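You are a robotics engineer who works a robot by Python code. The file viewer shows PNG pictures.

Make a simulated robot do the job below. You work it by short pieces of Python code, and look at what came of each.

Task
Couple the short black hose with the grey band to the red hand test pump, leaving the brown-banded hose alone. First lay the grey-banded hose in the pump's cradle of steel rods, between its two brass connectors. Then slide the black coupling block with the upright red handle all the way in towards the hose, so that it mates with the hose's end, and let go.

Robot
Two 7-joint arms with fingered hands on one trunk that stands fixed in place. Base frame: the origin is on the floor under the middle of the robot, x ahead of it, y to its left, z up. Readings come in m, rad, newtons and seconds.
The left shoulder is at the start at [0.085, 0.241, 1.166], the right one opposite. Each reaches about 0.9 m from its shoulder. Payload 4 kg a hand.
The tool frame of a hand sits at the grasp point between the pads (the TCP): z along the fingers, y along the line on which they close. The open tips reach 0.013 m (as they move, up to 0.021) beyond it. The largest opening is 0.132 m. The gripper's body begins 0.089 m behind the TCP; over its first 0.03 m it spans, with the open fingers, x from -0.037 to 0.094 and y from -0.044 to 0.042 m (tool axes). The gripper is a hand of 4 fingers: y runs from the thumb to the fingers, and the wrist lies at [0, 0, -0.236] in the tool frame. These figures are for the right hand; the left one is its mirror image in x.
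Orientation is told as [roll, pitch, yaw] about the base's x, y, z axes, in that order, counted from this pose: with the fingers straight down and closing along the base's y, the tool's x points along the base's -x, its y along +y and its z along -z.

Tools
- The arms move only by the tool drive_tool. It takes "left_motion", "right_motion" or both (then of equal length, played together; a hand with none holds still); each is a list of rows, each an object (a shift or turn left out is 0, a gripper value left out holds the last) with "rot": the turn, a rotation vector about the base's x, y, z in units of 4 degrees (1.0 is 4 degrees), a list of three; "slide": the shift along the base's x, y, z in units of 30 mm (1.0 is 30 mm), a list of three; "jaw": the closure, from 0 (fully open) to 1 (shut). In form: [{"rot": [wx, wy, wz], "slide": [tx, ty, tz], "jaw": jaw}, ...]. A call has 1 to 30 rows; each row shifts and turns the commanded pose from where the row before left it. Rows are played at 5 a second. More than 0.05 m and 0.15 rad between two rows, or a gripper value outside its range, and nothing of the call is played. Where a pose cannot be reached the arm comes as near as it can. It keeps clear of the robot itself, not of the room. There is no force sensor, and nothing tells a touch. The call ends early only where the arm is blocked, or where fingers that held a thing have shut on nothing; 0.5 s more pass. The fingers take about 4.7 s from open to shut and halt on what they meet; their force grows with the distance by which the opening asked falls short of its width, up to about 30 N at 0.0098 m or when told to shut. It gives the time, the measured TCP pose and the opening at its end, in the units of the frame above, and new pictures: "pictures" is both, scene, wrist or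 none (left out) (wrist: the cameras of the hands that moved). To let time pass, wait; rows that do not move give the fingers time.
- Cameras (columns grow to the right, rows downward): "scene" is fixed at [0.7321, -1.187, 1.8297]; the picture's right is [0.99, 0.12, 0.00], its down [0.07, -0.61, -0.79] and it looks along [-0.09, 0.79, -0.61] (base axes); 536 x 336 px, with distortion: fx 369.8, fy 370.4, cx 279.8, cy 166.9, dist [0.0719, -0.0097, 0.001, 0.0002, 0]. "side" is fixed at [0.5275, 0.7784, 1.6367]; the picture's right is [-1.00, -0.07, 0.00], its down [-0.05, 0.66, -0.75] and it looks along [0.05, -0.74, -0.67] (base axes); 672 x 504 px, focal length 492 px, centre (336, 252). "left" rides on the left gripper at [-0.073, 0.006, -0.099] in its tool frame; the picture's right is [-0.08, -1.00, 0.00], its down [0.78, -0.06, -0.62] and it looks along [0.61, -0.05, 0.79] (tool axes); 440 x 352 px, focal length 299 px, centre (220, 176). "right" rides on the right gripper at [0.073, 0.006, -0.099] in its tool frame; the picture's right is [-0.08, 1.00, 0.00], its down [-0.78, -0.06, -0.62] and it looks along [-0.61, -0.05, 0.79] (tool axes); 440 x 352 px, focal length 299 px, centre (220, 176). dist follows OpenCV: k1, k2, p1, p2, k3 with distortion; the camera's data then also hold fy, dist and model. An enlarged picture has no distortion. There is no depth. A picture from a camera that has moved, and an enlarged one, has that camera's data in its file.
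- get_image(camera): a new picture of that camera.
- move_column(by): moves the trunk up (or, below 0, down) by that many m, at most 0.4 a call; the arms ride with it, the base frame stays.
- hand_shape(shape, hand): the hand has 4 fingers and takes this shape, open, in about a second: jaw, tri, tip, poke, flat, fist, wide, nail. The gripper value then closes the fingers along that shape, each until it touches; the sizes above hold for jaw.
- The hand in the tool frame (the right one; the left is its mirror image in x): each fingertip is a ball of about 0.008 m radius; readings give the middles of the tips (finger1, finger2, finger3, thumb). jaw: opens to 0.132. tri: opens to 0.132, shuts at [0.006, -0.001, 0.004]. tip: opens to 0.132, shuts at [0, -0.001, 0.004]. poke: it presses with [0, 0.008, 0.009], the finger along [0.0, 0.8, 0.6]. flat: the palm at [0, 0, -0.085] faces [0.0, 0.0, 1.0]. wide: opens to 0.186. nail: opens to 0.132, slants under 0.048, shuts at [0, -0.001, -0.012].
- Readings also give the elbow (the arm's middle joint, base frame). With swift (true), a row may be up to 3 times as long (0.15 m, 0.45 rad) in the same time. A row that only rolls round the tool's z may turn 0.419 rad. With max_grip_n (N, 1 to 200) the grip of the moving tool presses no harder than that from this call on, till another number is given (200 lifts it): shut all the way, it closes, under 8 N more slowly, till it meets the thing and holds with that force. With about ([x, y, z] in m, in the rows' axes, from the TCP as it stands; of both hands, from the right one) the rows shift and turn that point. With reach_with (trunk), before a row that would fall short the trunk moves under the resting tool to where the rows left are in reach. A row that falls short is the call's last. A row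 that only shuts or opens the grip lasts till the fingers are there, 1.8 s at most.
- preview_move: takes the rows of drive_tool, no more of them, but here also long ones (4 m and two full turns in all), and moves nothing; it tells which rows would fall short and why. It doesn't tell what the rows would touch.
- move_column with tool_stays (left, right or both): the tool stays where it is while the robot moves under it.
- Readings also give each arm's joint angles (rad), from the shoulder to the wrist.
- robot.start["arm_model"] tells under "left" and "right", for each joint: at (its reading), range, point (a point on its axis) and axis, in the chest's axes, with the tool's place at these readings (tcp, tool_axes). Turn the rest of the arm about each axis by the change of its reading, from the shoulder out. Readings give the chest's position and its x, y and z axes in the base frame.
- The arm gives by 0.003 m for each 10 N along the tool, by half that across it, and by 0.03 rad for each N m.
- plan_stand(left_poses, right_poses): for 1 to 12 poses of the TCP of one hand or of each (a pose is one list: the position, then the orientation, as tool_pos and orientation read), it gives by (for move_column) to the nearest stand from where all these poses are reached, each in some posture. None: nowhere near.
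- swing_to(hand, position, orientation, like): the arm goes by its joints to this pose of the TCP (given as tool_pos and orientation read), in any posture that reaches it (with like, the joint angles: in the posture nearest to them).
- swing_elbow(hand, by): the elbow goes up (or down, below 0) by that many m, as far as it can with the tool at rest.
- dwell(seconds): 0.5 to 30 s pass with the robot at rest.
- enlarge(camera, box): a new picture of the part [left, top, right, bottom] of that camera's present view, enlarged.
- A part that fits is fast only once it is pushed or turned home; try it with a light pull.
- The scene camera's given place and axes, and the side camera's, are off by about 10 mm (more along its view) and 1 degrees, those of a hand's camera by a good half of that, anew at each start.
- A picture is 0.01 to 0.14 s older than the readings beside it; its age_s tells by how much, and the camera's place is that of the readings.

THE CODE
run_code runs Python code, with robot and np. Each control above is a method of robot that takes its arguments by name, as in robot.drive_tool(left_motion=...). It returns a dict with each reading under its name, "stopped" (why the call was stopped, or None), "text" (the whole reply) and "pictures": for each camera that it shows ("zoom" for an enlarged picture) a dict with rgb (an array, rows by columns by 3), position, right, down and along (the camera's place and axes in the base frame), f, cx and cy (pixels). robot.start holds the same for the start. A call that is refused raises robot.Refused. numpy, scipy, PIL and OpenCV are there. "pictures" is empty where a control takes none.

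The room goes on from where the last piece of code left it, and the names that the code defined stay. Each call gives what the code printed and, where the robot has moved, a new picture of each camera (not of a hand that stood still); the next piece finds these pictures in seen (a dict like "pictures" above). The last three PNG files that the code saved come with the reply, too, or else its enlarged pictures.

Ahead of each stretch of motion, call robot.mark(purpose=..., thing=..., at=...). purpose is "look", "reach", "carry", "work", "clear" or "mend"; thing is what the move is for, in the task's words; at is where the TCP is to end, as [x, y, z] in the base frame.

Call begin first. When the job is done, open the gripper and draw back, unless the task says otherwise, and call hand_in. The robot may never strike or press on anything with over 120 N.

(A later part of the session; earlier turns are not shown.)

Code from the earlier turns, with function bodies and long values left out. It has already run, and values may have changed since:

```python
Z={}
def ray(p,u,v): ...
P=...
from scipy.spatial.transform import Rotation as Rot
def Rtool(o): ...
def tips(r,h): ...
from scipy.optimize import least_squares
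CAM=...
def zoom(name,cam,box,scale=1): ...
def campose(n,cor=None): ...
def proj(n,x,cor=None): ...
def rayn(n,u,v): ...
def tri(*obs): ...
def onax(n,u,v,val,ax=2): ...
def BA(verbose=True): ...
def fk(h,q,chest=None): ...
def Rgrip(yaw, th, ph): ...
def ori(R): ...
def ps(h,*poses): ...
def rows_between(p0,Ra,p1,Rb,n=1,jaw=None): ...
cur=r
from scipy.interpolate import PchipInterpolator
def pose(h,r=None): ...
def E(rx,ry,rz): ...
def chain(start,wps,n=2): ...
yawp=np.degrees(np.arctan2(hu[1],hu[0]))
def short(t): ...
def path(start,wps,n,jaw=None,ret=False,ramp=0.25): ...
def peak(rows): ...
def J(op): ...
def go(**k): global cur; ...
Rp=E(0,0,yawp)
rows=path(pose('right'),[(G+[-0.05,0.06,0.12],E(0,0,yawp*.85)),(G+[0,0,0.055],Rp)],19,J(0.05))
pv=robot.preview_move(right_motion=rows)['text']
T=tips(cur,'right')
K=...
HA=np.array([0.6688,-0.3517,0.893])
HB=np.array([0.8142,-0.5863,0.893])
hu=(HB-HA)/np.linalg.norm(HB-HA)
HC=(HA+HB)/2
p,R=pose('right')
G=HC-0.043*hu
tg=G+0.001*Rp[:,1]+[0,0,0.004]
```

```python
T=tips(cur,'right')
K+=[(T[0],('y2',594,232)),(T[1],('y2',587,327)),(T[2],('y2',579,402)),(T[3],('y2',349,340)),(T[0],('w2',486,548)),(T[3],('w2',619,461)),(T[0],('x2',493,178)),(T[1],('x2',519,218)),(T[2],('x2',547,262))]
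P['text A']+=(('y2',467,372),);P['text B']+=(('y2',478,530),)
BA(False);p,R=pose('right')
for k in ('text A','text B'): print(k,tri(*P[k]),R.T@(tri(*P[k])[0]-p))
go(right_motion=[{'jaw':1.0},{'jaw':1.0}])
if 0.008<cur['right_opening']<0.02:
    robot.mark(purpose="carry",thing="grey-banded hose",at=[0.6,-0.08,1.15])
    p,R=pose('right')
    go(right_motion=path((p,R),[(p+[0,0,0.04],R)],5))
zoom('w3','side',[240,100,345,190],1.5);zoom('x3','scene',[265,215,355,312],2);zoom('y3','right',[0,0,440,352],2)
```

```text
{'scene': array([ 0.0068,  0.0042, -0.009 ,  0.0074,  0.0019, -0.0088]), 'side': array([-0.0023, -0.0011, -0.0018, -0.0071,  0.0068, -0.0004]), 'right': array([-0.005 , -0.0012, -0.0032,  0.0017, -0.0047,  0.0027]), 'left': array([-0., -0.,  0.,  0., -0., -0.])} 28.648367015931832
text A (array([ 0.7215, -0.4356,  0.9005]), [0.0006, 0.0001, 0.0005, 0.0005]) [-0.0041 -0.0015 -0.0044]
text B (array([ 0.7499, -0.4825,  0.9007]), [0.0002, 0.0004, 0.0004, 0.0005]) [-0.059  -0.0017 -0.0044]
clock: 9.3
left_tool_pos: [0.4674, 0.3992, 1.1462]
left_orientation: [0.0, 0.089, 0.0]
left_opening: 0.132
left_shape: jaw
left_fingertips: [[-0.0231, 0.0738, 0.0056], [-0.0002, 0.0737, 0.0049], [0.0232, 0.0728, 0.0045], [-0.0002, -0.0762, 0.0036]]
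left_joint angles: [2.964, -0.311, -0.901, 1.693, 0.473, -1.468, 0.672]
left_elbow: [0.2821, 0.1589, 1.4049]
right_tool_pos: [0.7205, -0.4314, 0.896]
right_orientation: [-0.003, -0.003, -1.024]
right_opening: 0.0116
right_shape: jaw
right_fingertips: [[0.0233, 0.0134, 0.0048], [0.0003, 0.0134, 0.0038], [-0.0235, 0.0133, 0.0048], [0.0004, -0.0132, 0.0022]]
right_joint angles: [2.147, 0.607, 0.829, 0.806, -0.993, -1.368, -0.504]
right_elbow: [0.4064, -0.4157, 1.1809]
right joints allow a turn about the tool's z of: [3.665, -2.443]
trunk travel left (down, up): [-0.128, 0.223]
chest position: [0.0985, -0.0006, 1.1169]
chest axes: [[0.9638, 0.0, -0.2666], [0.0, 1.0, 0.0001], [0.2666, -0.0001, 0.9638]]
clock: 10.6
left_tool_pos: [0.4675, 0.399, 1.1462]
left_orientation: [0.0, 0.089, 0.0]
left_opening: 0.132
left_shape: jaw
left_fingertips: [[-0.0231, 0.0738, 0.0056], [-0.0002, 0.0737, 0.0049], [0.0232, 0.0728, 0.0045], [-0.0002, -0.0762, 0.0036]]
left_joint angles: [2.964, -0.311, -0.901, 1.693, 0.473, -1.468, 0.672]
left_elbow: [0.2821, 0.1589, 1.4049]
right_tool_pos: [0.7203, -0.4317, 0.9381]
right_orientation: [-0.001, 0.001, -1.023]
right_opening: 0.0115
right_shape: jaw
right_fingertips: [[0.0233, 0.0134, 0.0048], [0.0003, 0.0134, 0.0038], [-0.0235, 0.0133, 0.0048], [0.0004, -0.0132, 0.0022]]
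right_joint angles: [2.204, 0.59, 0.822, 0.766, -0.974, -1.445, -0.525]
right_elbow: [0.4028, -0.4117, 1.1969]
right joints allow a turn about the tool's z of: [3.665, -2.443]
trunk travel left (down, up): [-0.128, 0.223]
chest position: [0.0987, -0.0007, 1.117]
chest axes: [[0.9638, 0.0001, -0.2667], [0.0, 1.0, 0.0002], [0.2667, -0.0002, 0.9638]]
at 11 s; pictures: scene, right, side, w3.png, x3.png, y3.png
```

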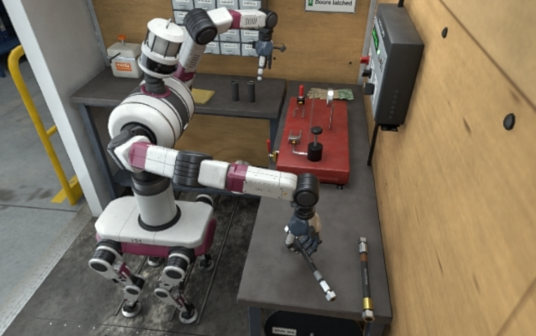

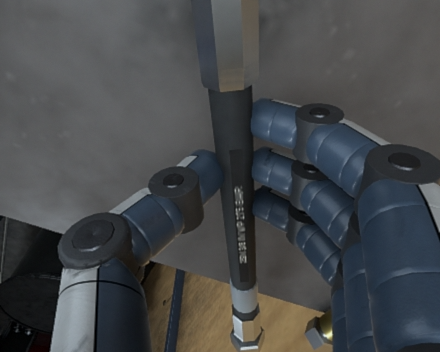

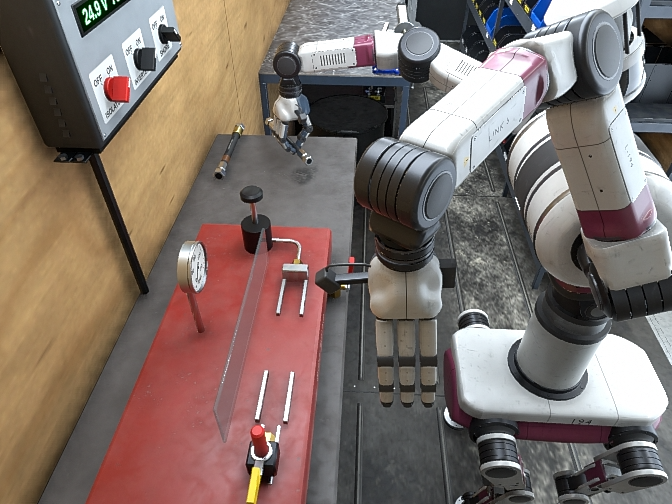

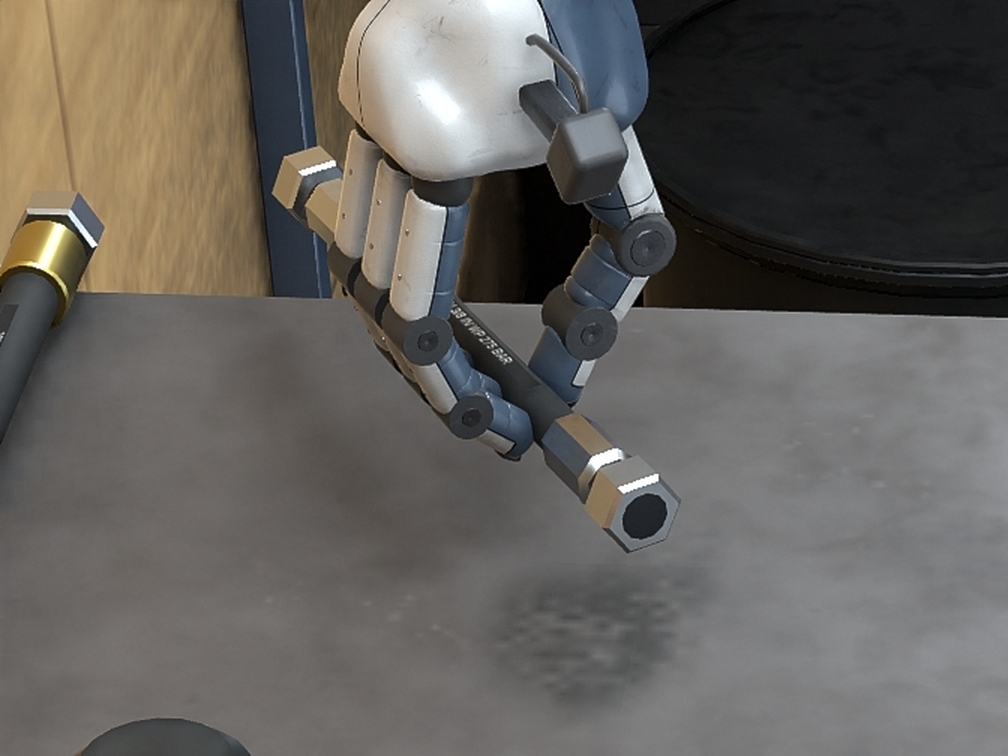

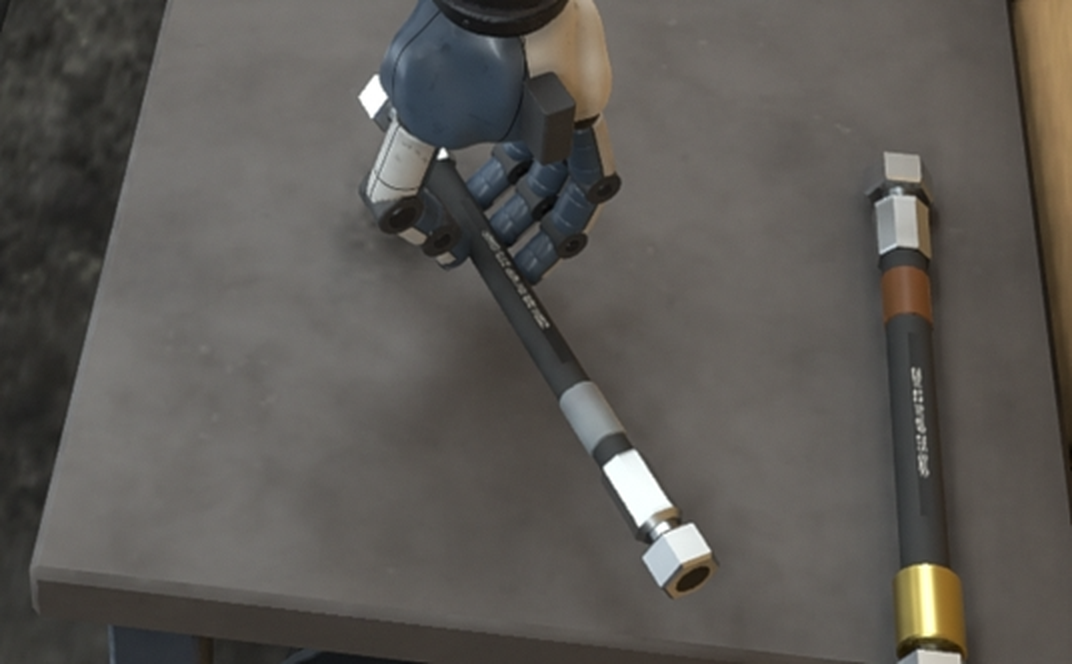

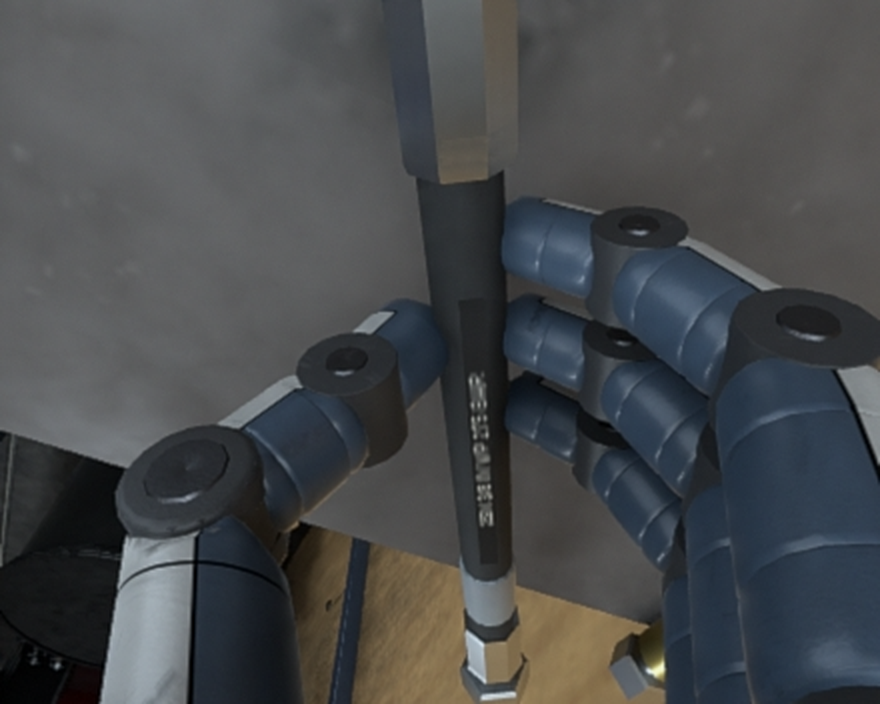

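```python
Hr=np.array([0.6,-0.09,1.145]);Rr=E(60,0,0);Rl=E(-60,0,0)
ax0=Hr+0.003*Rr[:,2]
Hl=ax0+[0.059,0,0]-0.003*Rl[:,2]
n=21
rr,pr=path(pose('right'),[([0.70,-0.38,1.02],E(10,0,-46)),([0.64,-0.22,1.12],E(38,0,-18)),(Hr,Rr)],n,ret=True)
rl,pl=path(pose('left'),[([0.55,0.30,1.16],E(-35,2,0)),(Hl-0.15*Rl[:,2]+[-0.02,0,-0.025],E(-58,0,0)),(Hl-0.06*Rl[:,2],Rl)],n,J(0.05),ret=True)
print(peak(rr),peak(rl))
ext_l=chain(pl[-1],[(Hl,Rl)],4);ext_r=[{} for _ in ext_l]
print(robot.preview_move(right_motion=rr+ext_r,left_motion=rl+ext_l)['text'])
p,R=pose('right')
for nm,x0,uvs in (('thumb',0.011,((647,243),(676,243))),('finger',0.033,((428,341),(404,341),(470,418),(449,418)))):
    for uv in uvs:
        o,dd=rayn('w3',*uv);o=R.T@(o-p);dd=R.T@dd;print(nm,o+dd*(x0-o[0])/dd[0])
```

```text
(np.float64(0.0282), 0.098) (np.float64(0.037), 0.114)
every row is in reach
left fingertips at the last pose, as now bent (base frame): [[0.682, -0.053, 1.077], [0.659, -0.053, 1.077], [0.636, -0.053, 1.077], [0.659, -0.127, 1.207]]
right fingertips at the last pose, as now bent (base frame): [[0.577, -0.079, 1.153], [0.6, -0.079, 1.153], [0.623, -0.079, 1.153], [0.6, -0.093, 1.131]]
thumb [ 0.011  -0.0437 -0.0441]
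thumb [ 0.011  -0.0542 -0.0415]
finger [ 0.033   0.0437 -0.0417]
finger [ 0.033   0.0518 -0.0438]
finger [ 0.033   0.0313 -0.0107]
finger [ 0.033   0.0385 -0.0126]
at 11 s; pictures: scene, side
```

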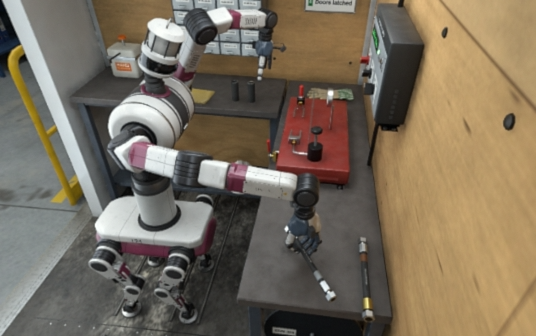

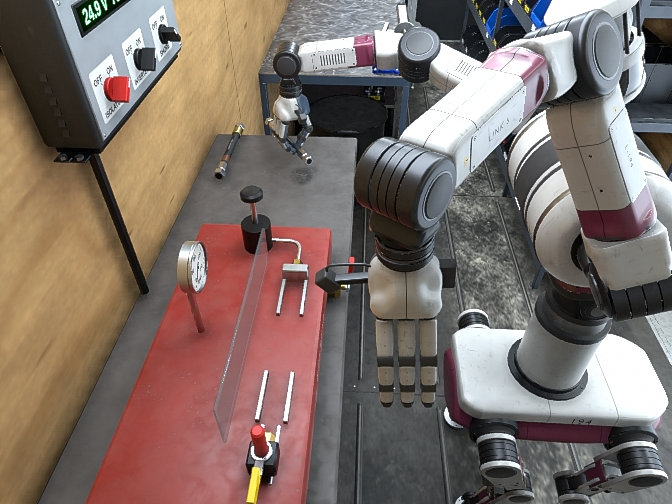

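```python
robot.mark(purpose="carry",thing="grey-banded hose",at=Hr.tolist())
go(right_motion=rr,left_motion=rl)
def around(cam,x,half):
    n={'side':'s0','scene':'c0'}[cam];u,v=proj(n,x);a=0.75 if cam=='side' else 0.62
    return [int(u-half),int(v-half*a),int(u+half),int(v+half*a)]
Z['c0']=robot.start['pictures']['scene'];CAM['c0']='scene'
zoom('x4','scene',around('scene',Hr+[0.04,0,0],60),2);zoom('y4','right',[0,0,440,352],2);zoom('z4','left',[0,0,440,352],2)
```

```text
clock: 15.9
left_tool_pos: [0.6592, -0.0328, 1.1727]
left_orientation: [-1.046, 0.003, 0.002]
left_opening: 0.0499
left_shape: jaw
left_fingertips: [[-0.0226, 0.0326, 0.0046], [0.0002, 0.0333, 0.0058], [0.0229, 0.0336, 0.0046], [0.0001, -0.0355, 0.0043]]
left_joint angles: [2.752, -0.204, -0.087, 1.23, 1.29, -1.431, 1.3]
left_elbow: [0.3484, 0.1758, 1.3607]
right_tool_pos: [0.5999, -0.0899, 1.1446]
right_orientation: [1.05, -0.006, -0.002]
right_opening: 0.0112
right_shape: jaw
right_fingertips: [[0.0233, 0.0134, 0.0048], [0.0003, 0.0134, 0.0038], [-0.0231, 0.0117, 0.0049], [0.0, -0.0138, 0.0032]]
right_joint angles: [2.26, 0.859, 1.401, 1.595, -0.457, -1.038, -1.018]
right_elbow: [0.3474, -0.4823, 1.2079]
left joints allow a turn about the tool's z of: [5.411, -1.571]
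right joints allow a turn about the tool's z of: [5.061, -2.269]
trunk travel left (down, up): [-0.128, 0.223]
chest position: [0.0986, -0.0005, 1.117]
chest axes: [[0.9638, 0.0, -0.2666], [0.0, 1.0, 0.0], [0.2666, 0.0, 0.9638]]
at 16 s; pictures: scene, right, left, side, x4.png, y4.png, z4.png
```

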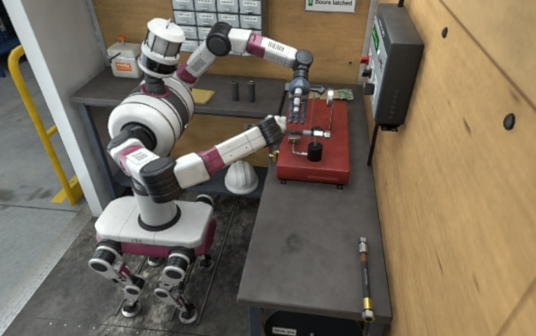

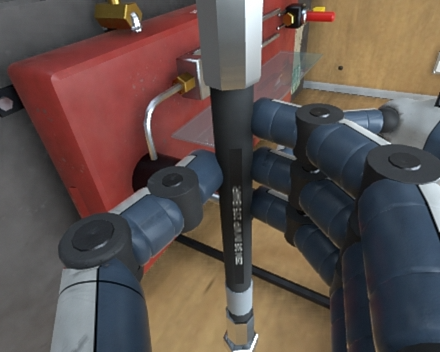

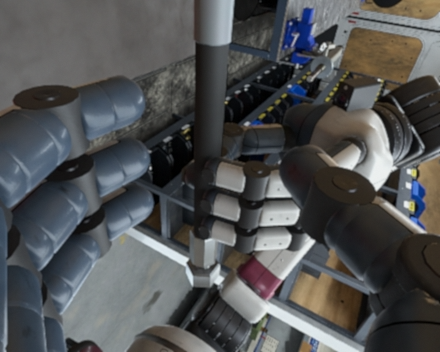

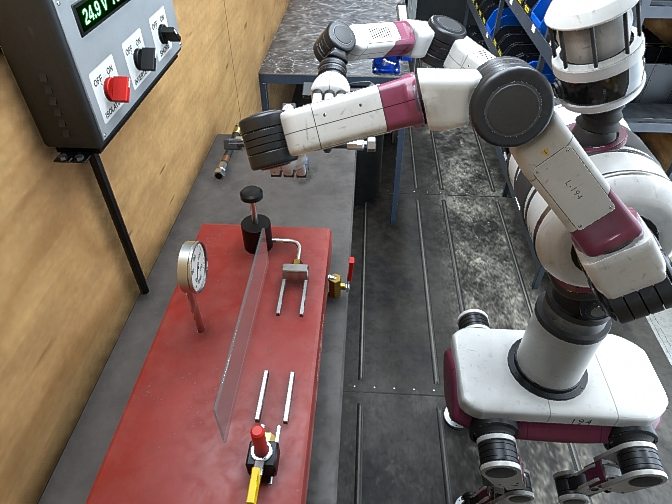

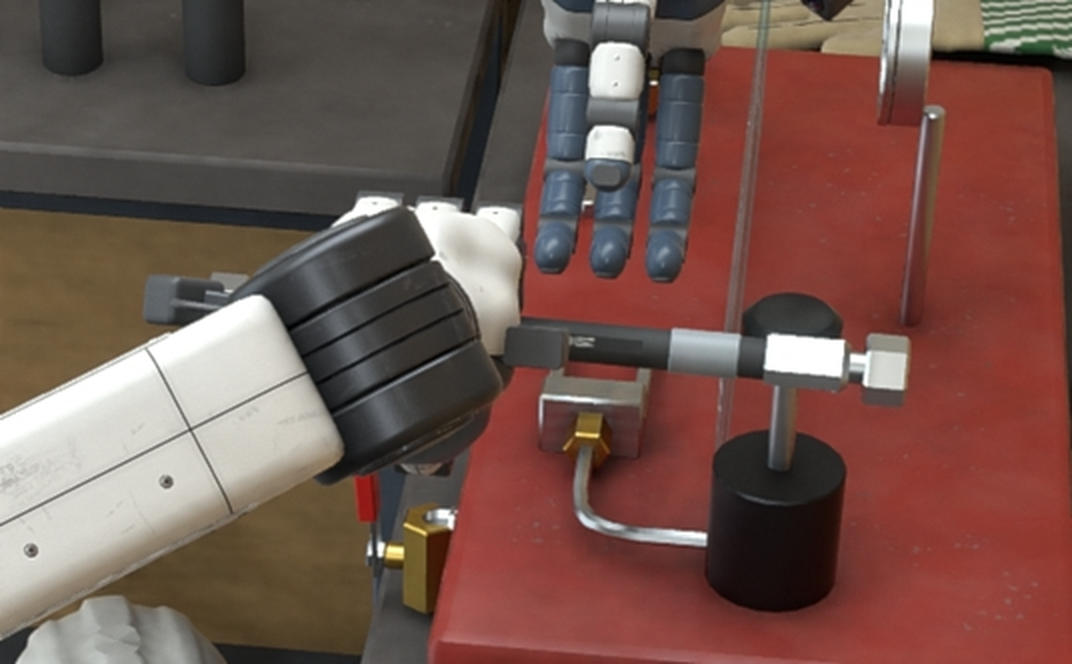

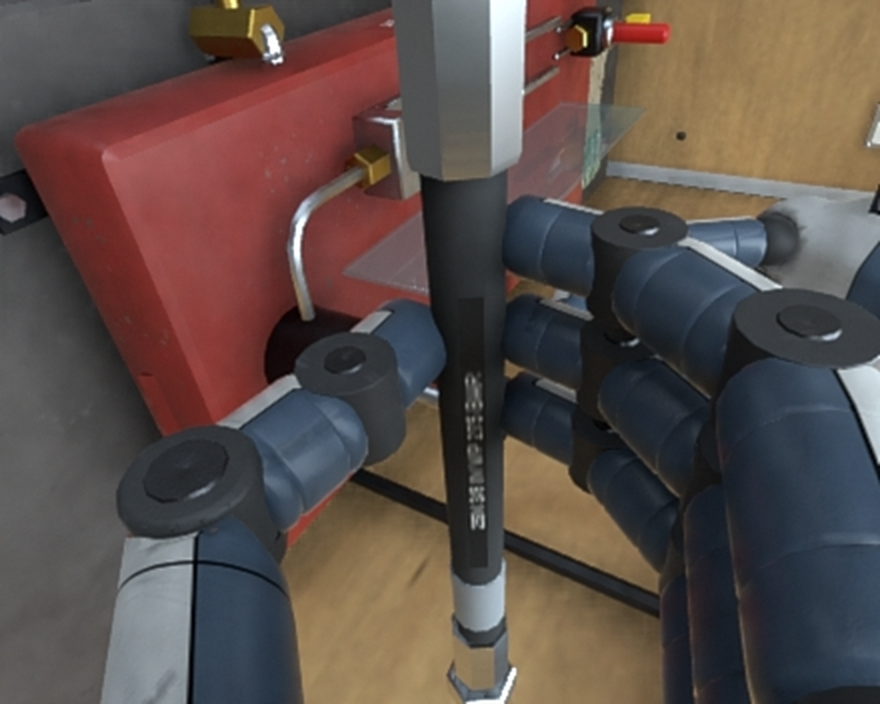

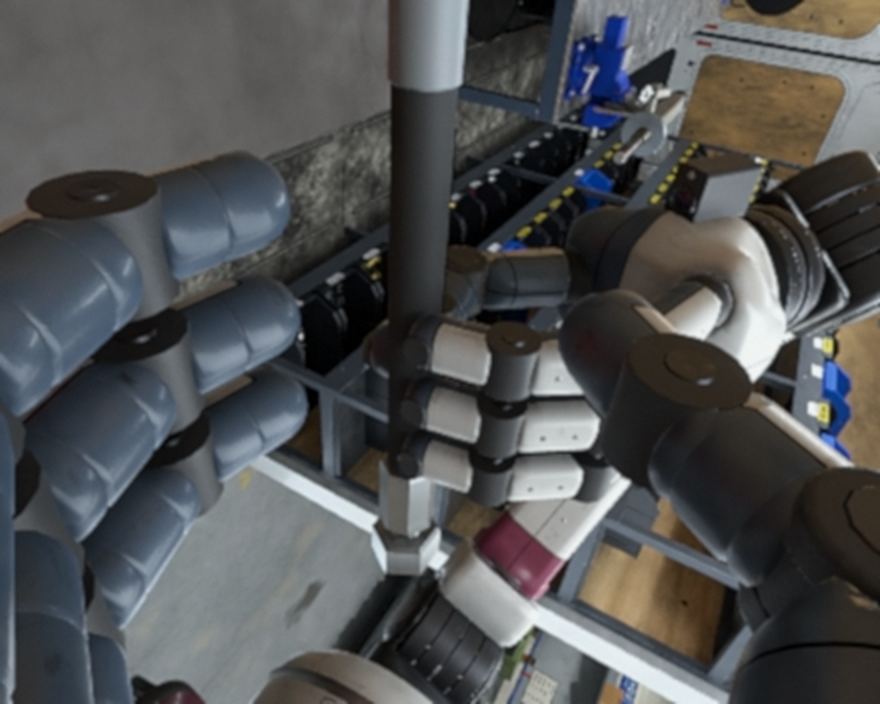

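```python
T=tips(cur,'left')
K+=[(T[0],('z4',245,199)),(T[1],('z4',262,316)),(T[2],('z4',273,400)),(T[3],('z4',607,338)),(T[0],('x4',665,255)),(T[1],('x4',610,251)),(T[2],('x4',554,247)),(T[3],('x4',606,172))]
T2=tips(cur,'right')
K+=[(T2[2],('z4',422,350)),(T2[1],('z4',419,409)),(T2[0],('z4',416,455))]
P['handle top']+=(('y4',668,34),);P['bolt1']+=(('y4',12,207),);P['brassfix']+=(('y4',368,166),)
P['guard top +y']=(('p',270,391),('q',531,104),('y4',645,110))
P['guard bot -y']=(('v',202,128),('n',289,184),('y4',343,273))
P['guard bot +y']=(('p',289,450),('y4',562,103))
BA()
def fitline(obs,p0,d0):
    d0=np.array(d0,float);e1=np.cross(d0,[0,0,1]);e1/=np.linalg.norm(e1);e2=np.cross(e1,d0)
    def mk(x):
        d=d0+x[2]*e1+x[3]*e2;return p0+x[0]*e1+x[1]*e2,d/np.linalg.norm(d)
    def res(x):
        p,d=mk(x);r=[]
        for n,u,v in obs:
            o,w=rayn(n,u,v);c=np.cross(d,w);r.append((p-o)@c/np.linalg.norm(c))
        return r
    s=least_squares(res,np.zeros(4),x_scale=.01);return (*mk(s.x),s.fun)
def along(n,u,v,p,d):
    o,w=rayn(n,u,v);return np.linalg.lstsq(np.c_[d,-w],o-p,rcond=None)[0][0]
hp,hd,rs=fitline([('y4',463,185),('y4',474,450),('y4',478,590),('y4',482,680),('z4',426,88),('z4',417,310),('z4',406,545),('x4',668,350),('x4',886,370),('x4',575,342)],np.array([0.659,-0.087,1.143]),[1,0,0])
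print(hp,hd,rs,'nutB',along('x4',886,370,hp,hd),'nutA',along('z4',406,545,hp,hd))
for h in('left','right'):
    p,R=pose(h);print(h,R.T@(hp-p),R.T@hd)
```

```text
{'scene': array([-0.0005,  0.0057, -0.0092,  0.008 ,  0.0076, -0.0096]), 'side': array([-0.0028, -0.004 , -0.0042, -0.0099,  0.0061,  0.0074]), 'right': array([-0.0055, -0.0002, -0.0062,  0.0058, -0.0085, -0.0002]), 'left': array([ 0.0021, -0.0003,  0.0061,  0.0045,  0.0061, -0.0023])} 71.30229266155365
nutB(-y) [ 0.8104 -0.5839  0.8954] [0.0031, 0.0017, 0.0022]
brownnut+ [ 0.9173 -0.3412  0.8962] [0.0011, 0.0024, 0.0023]
brownnut- [ 0.9149 -0.6046  0.8951] [0.001, 0.0006, 0.0008]
rod -x, -y end [0.6272 0.3297 0.9695] [0.0004, 0.0004]
rod +x, -y end [0.6693 0.3296 0.9696] [0.0002, 0.0002]
rod -x, +y end [0.6267 0.4134 0.9693] [0.0008, 0.0008]
rod +x, +y end [0.6692 0.4136 0.9691] [0.0, 0.0]
rod2 -x,+y end [0.6261 0.2072 0.9695] [0.0005, 0.0005]
rod2 +x,+y end [0.6688 0.2069 0.9698] [0.0, 0.0]
handle top [0.6496 0.4748 1.055 ] [0.0005, 0.0015, 0.0016]
knob top [0.7371 0.0179 1.0964] [0.0016, 0.0009, 0.0021]
fix top -x-y [0.6252 0.1034 0.9916] [0.0001, 0.0001]
fix top +x-y [0.6717 0.1038 0.9922] [0.0, 0.0]
fix top -x+y [0.625  0.1199 0.9912] [0.0006, 0.0006]
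fix top +x+y [0.6711 0.1203 0.9917] [0.0002, 0.0002]
rail -x end [0.6364 0.4196 0.9643] [0.0004, 0.0004]
rail +x end [0.6609 0.4198 0.9643] [0.0, 0.0]
valve [0.5407 0.0776 0.988 ] [0.0014, 0.0017, 0.0028]
bolt1 [ 0.6219 -0.0584  0.8893] [0.0004, 0.0003, 0.0007]
bolt2 [ 0.8467 -0.0612  0.8883] [0.0002, 0.0002]
brassfix [0.6466 0.0906 0.981 ] [0.0022, 0.0014, 0.0029, 0.0008]
A top -x outer [ 0.6635 -0.3558  0.9042] [0.0012, 0.0012]
A top +x outer [ 0.6747 -0.3486  0.9048] [0.0002, 0.0002]
B top -x outer [ 0.808  -0.5913  0.9037] [0.0002, 0.0005, 0.0003]
B top +x outer [ 0.8197 -0.5842  0.904 ] [0.0005, 0.0002, 0.0005]
text A [ 0.721  -0.4363  0.9002] [0.0004, 0.0003, 0.0002, 0.0004]
text B [ 0.7494 -0.4836  0.9007] [0.0005, 0.0004, 0.0004, 0.0008]
guard top +y [0.7121 0.4459 1.0489] [0.0005, 0.0014, 0.0015]
guard bot -y [0.7099 0.0705 0.9627] [0.0006, 0.0008, 0.0012]
guard bot +y [0.7121 0.4471 0.9634] [0.0007, 0.0007]
('j', 183, 394) [ 6.5 -3.7]
('j', 319, 400) [ 4.3 -6.3]
('j', 454, 406) [  5.9 -11.5]
('k', 204, 394) [-3.6 -6.1]
('k', 313, 397) [-4.7 -5.9]
('k', 423, 400) [-8.3 -6.4]
('o', 217, 302) [ 1.9 -2.7]
('o', 305, 75) [-2.   1.4]
('o', 252, 224) [ 1.4 -0.9]
('o', 276, 226) [ 0.7 -1.7]
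('o', 326, 31) [-1.6  1.3]
('o', 344, 33) [-1.3  0.8]
('y', 630, 228) [ 2.7 -2.2]
('y', 619, 323) [ 4.7 -4.7]
('y', 608, 398) [ 8.2 -1.2]
('y', 314, 344) [ 1.5 -0.1]
('w', 453, 414) [-1.2  3.9]
('w', 610, 332) [0.8 0.4]
('x', 520, 148) [0.4 0.4]
('x', 544, 183) [ 1.  -0.8]
('x', 569, 219) [ 1.9 -1.7]
('y', 630, 228) [ 2.7 -2.2]
('y', 619, 323) [ 4.7 -4.7]
('y', 608, 398) [ 8.2 -1.2]
('y', 314, 344) [ 1.5 -0.1]
('w', 453, 414) [-1.2  3.9]
('w', 610, 332) [0.8 0.4]
('x', 520, 148) [0.4 0.4]
('x', 544, 183) [ 1.  -0.8]
('x', 569, 219) [ 1.9 -1.7]
('y2', 594, 232) [ 3.7 -2.9]
('y2', 587, 327) [ 3.1 -6.6]
('y2', 579, 402) [4.2 0.8]
('y2', 349, 340) [ 3.  -0.5]
('w2', 486, 548) [-3.7  1.9]
('w2', 619, 461) [-2.   1.9]
('x2', 493, 178) [ 3.7 -1.1]
('x2', 519, 218) [ 3.3 -2. ]
('x2', 547, 262) [ 4.1 -2.4]
('z4', 245, 199) [-4.7 16.8]
('z4', 262, 316) [-9.9  2.7]
('z4', 273, 400) [-12.4   6. ]
('z4', 607, 338) [-14.7   6.7]
('x4', 665, 255) [-4.5  4.9]
('x4', 610, 251) [-5.   8.3]
('x4', 554, 247) [-3.4  6.1]
('x4', 606, 172) [-1.4 -3.2]
('z4', 422, 350) [12.6 -9.5]
('z4', 419, 409) [14.8 -8.5]
('z4', 416, 455) [ 9.6 -4.6]
[ 0.659  -0.0861  1.1411] [ 0.9996  0.0048 -0.0264] [-0.0002 -0.0005 -0.0003 -0.0006 -0.0002  0.0001 -0.      0.0005  0.0003
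  0.0008] nutB 0.11678258470470229 nutA -0.15425565420584259
left [0.0002 0.0006 0.0619] [-0.9997  0.0217  0.0093]
right [-0.0591 -0.0014  0.0053] [-0.9995 -0.0247  0.0221]
at 16 s; pictures: none, as the robot has not moved
```

```python
p,R=pose('left')
def align(a,b):
    c=np.cross(a,b);return Rot.from_rotvec(c/np.linalg.norm(c)*np.arctan2(np.linalg.norm(c),a@b)).as_matrix()
Rl2=align(-R[:,0],hd)@R
tg=hp+0.0015*Rl2[:,1]-0.003*Rl2[:,2]
robot.mark(purpose="reach",thing="grey-banded hose",at=tg.tolist())
go(left_motion=path((p,R),[(tg,Rl2)],7,J(0.036)))
zoom('x5','scene',around('scene',Hr+[0.06,0,0],45),2);zoom('y5','right',[0,0,440,352],2);zoom('z5','left',[0,0,440,352],2)
```

```text
clock: 17.8
left_tool_pos: [0.6598, -0.0838, 1.1428]
left_orientation: [-1.05, 0.024, -0.003]
left_opening: 0.0366
left_shape: jaw
left_fingertips: [[-0.0232, 0.0264, 0.005], [-0.0003, 0.0259, 0.0057], [0.0231, 0.0262, 0.0056], [0.0007, -0.0264, 0.0027]]
left_joint angles: [2.702, -0.199, 0.08, 1.218, 1.22, -1.274, 1.332]
left_elbow: [0.3614, 0.1701, 1.3473]
right_tool_pos: [0.5985, -0.088, 1.1434]
right_orientation: [1.05, -0.004, -0.003]
right_opening: 0.0116
right_shape: jaw
right_fingertips: [[0.0233, 0.0134, 0.0048], [0.0, 0.0118, 0.005], [-0.0233, 0.012, 0.004], [0.0, -0.0138, 0.0032]]
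right_joint angles: [2.258, 0.857, 1.401, 1.593, -0.457, -1.038, -1.019]
right_elbow: [0.3477, -0.4808, 1.2085]
left joints allow a turn about the tool's z of: [5.411, -1.571]
trunk travel left (down, up): [-0.128, 0.223]
chest position: [0.0987, -0.0005, 1.1172]
chest axes: [[0.9639, 0.0, -0.2662], [0.0, 1.0, 0.0], [0.2662, 0.0, 0.9639]]
at 18 s; pictures: scene, left, side, x5.png, y5.png, z5.png
```

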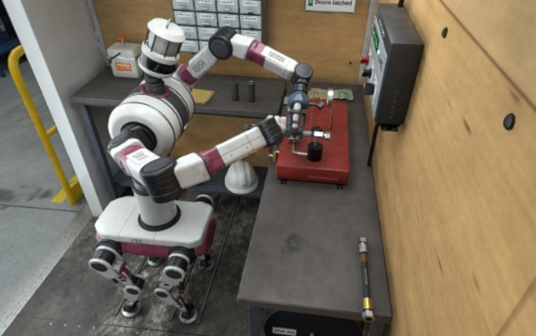

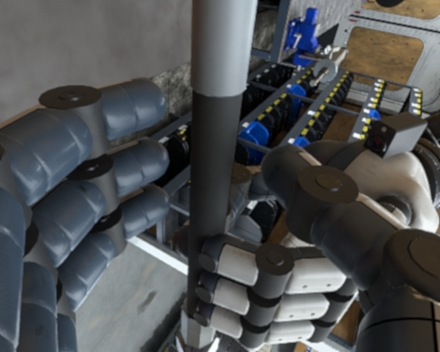

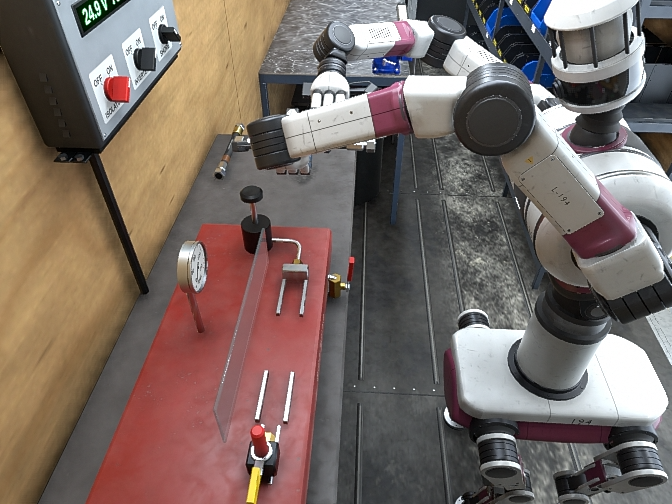

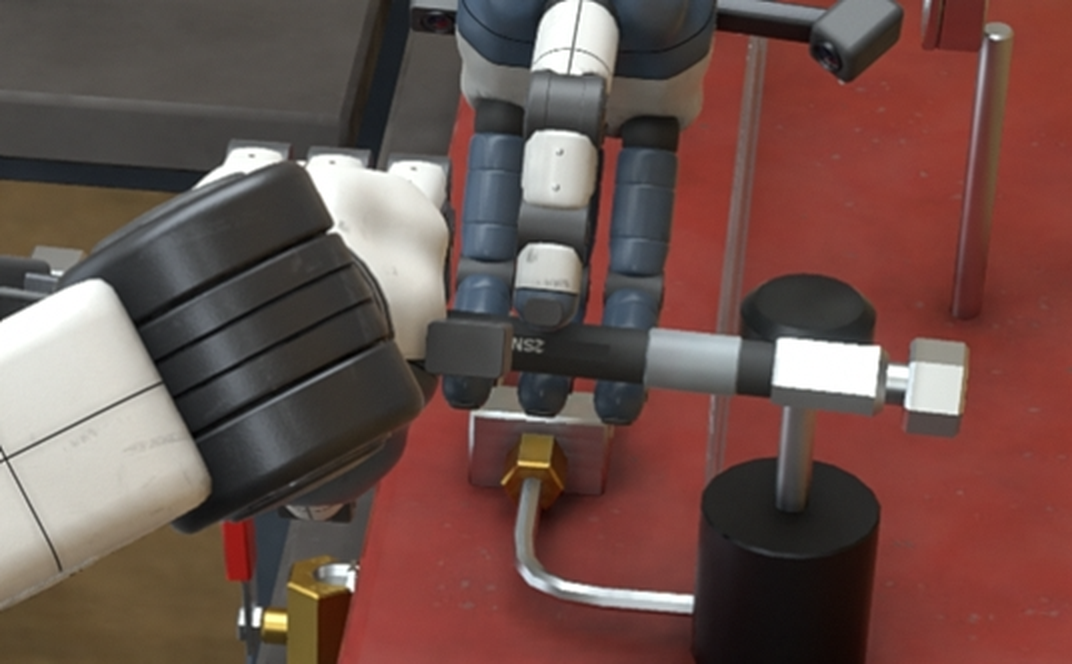

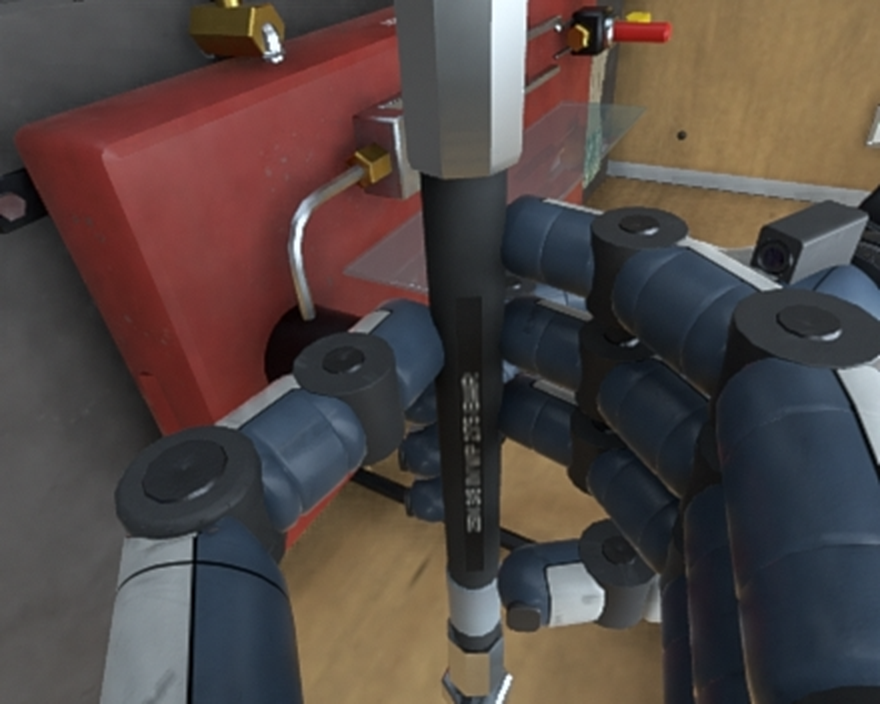

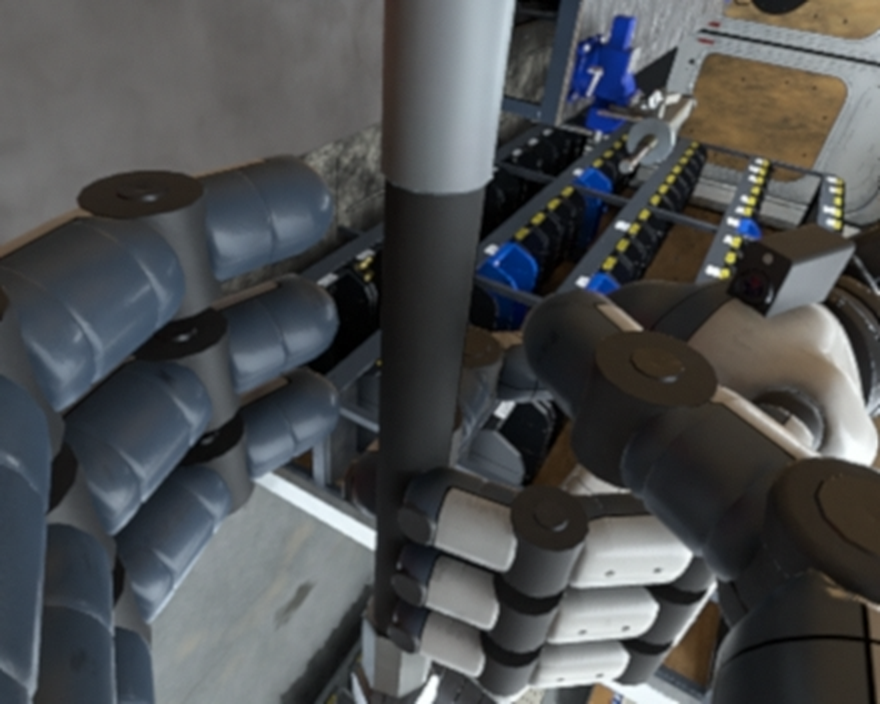

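```python
go(left_motion=[{'jaw':1.0},{'jaw':1.0}])
zoom('y6','right',[0,0,440,352],2);zoom('z6','left',[0,0,440,352],2)
```

```text
clock: 19.8
left_tool_pos: [0.6595, -0.0843, 1.1425]
left_orientation: [-1.048, 0.026, 0.0]
left_opening: 0.0143
left_shape: jaw
left_fingertips: [[-0.0221, 0.013, 0.0044], [-0.0001, 0.0133, 0.0048], [0.0232, 0.0125, 0.0044], [0.0001, -0.0143, 0.0014]]
left_joint angles: [2.7, -0.199, 0.08, 1.218, 1.222, -1.274, 1.33]
left_elbow: [0.3614, 0.1701, 1.3473]
right_tool_pos: [0.5983, -0.0879, 1.1439]
right_orientation: [1.051, -0.007, -0.002]
right_opening: 0.0117
right_shape: jaw
right_fingertips: [[0.0233, 0.0134, 0.0048], [0.0, 0.0118, 0.005], [-0.0233, 0.012, 0.004], [0.0, -0.0138, 0.0032]]
right_joint angles: [2.258, 0.857, 1.401, 1.593, -0.457, -1.038, -1.021]
right_elbow: [0.3442, -0.4781, 1.2073]
left joints allow a turn about the tool's z of: [5.411, -1.571]
trunk travel left (down, up): [-0.128, 0.223]
chest position: [0.0985, -0.0005, 1.1172]
chest axes: [[0.964, 0.0, -0.266], [0.0, 1.0, 0.0], [0.266, 0.0, 0.964]]
at 20 s; pictures: scene, left, side, y6.png, z6.png
```

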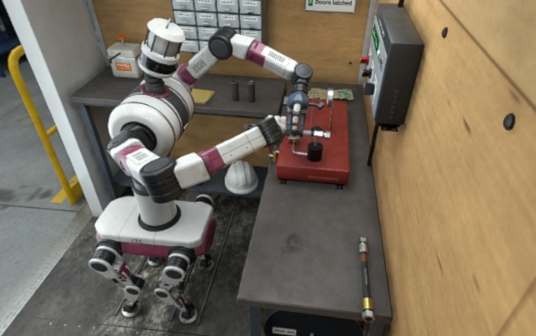

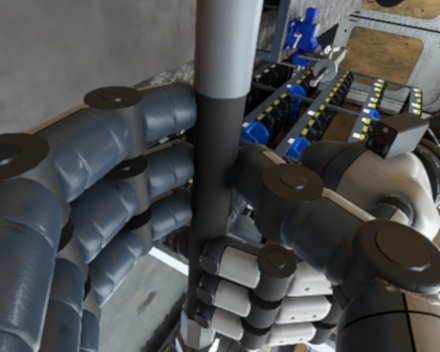

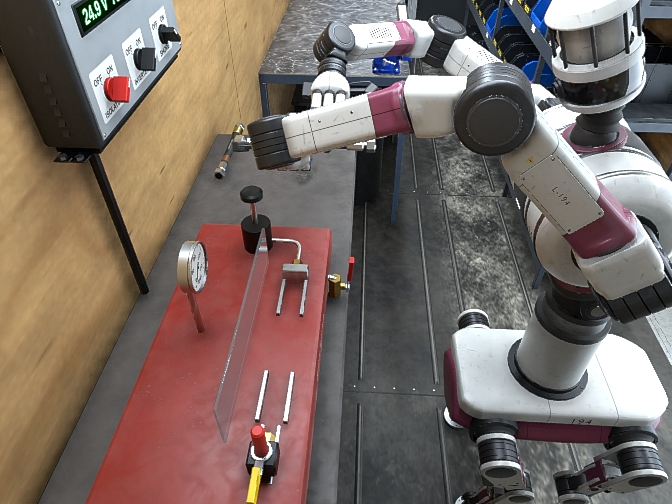

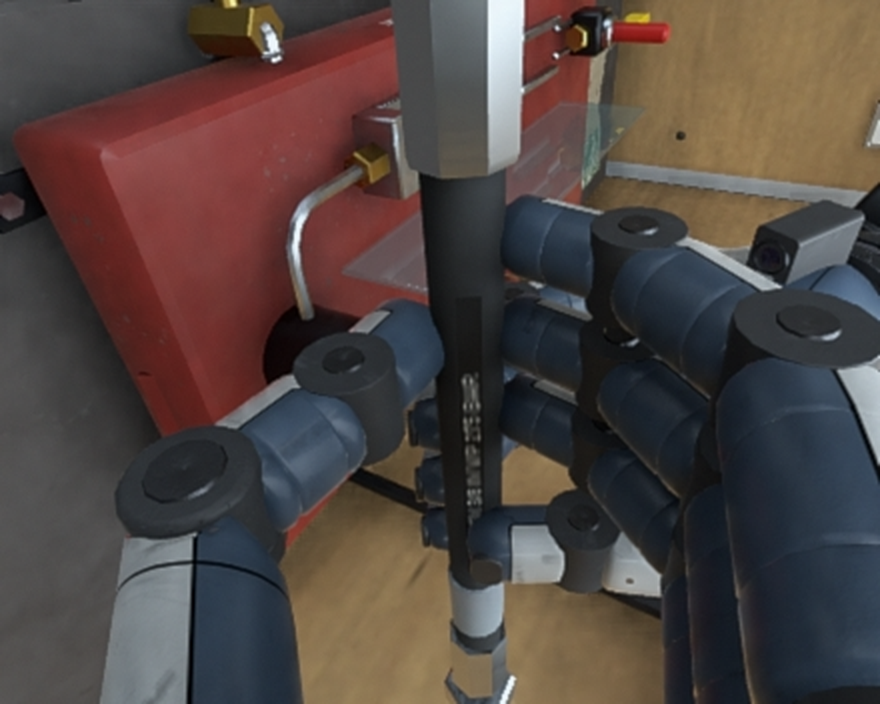

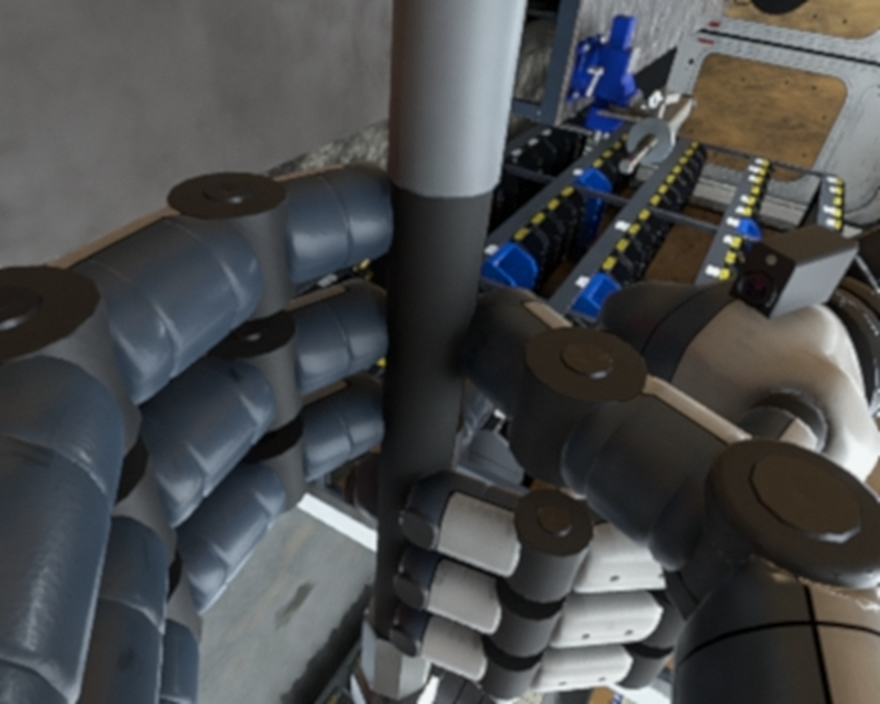

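```python
p,R=pose('right')
rest=np.array([0.55,-0.23,1.20])
rr=[{'jaw':J(0.04)}]+path((p,R),[(p-0.05*R[:,2]+[-0.003,0,0],R),(rest,R)],9,J(0.04))
Rc=Rgrip(0,7,0);pre=np.array([0.643,0.257,1.015])
rl=path(pose('left'),[([0.648,0.03,1.155],E(-35,0,-32)),([0.64,0.20,1.105],E(2,0,-82)),(pre,Rc)],24)
print(peak(rr[1:]),peak(rl),np.degrees(ori(Rc)))
pv=robot.preview_move(right_motion=chain((p,R),[(rest,R)],2)+[{}]*26,left_motion=[{}]*2+rl+chain((pre,Rc),[(pre-[0,0,.045],Rc)],2))['text'];print(short(pv))
if 'every row' in pv:
    robot.mark(purpose="clear",thing="grey-banded hose",at=rest.tolist())
    cur=robot.drive_tool(right_motion=rr);print(cur['stopped'],cur['left_opening'],cur['right_tool_pos'])
    if cur['stopped'] is None and cur['left_opening']>0.009:
        robot.mark(purpose="carry",thing="grey-banded hose",at=[0.646,0.257,0.976])
        go(left_motion=rl)
zoom('w7','side',[200,220,380,470],1.5);zoom('x7','scene',[265,80,335,160],2);zoom('z7','left',[0,0,440,352],2)
```

```text
(np.float64(0.0251), 0.0) (np.float64(0.0264), 0.139) [  7.   0. -90.]
every row is in reach
None 0.0142 [0.5501, -0.2317, 1.2013]
clock: 29.1
left_tool_pos: [0.6425, 0.2582, 1.0157]
left_orientation: [0.123, -0.005, -1.568]
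left_opening: 0.0122
left_shape: jaw
left_fingertips: [[-0.0227, 0.0124, 0.0049], [-0.0002, 0.012, 0.0047], [0.0231, 0.0119, 0.0039], [-0.0004, -0.0146, 0.0033]]
left_joint angles: [2.847, -0.082, -0.145, 1.553, 0.201, -0.92, -0.178]
left_elbow: [0.3266, 0.2159, 1.3868]
right_tool_pos: [0.55, -0.2317, 1.2014]
right_orientation: [1.049, -0.002, -0.004]
right_opening: 0.0406
right_shape: jaw
right_fingertips: [[0.0238, 0.0278, 0.005], [0.0003, 0.0283, 0.0046], [-0.0235, 0.0265, 0.0047], [-0.0004, -0.0306, 0.0034]]
right_joint angles: [2.409, 1.117, 1.405, 1.539, -0.412, -1.389, -1.037]
right_elbow: [0.2711, -0.5372, 1.2026]
left joints allow a turn about the tool's z of: [3.665, -1.047]
trunk travel left (down, up): [-0.128, 0.223]
chest position: [0.1003, 0.0001, 1.1158]
chest axes: [[0.9634, 0.0, -0.268], [0.0, 1.0, 0.0], [0.268, 0.0, 0.9634]]
at 29 s; pictures: scene, right, left, side, w7.png, x7.png, z7.png
```

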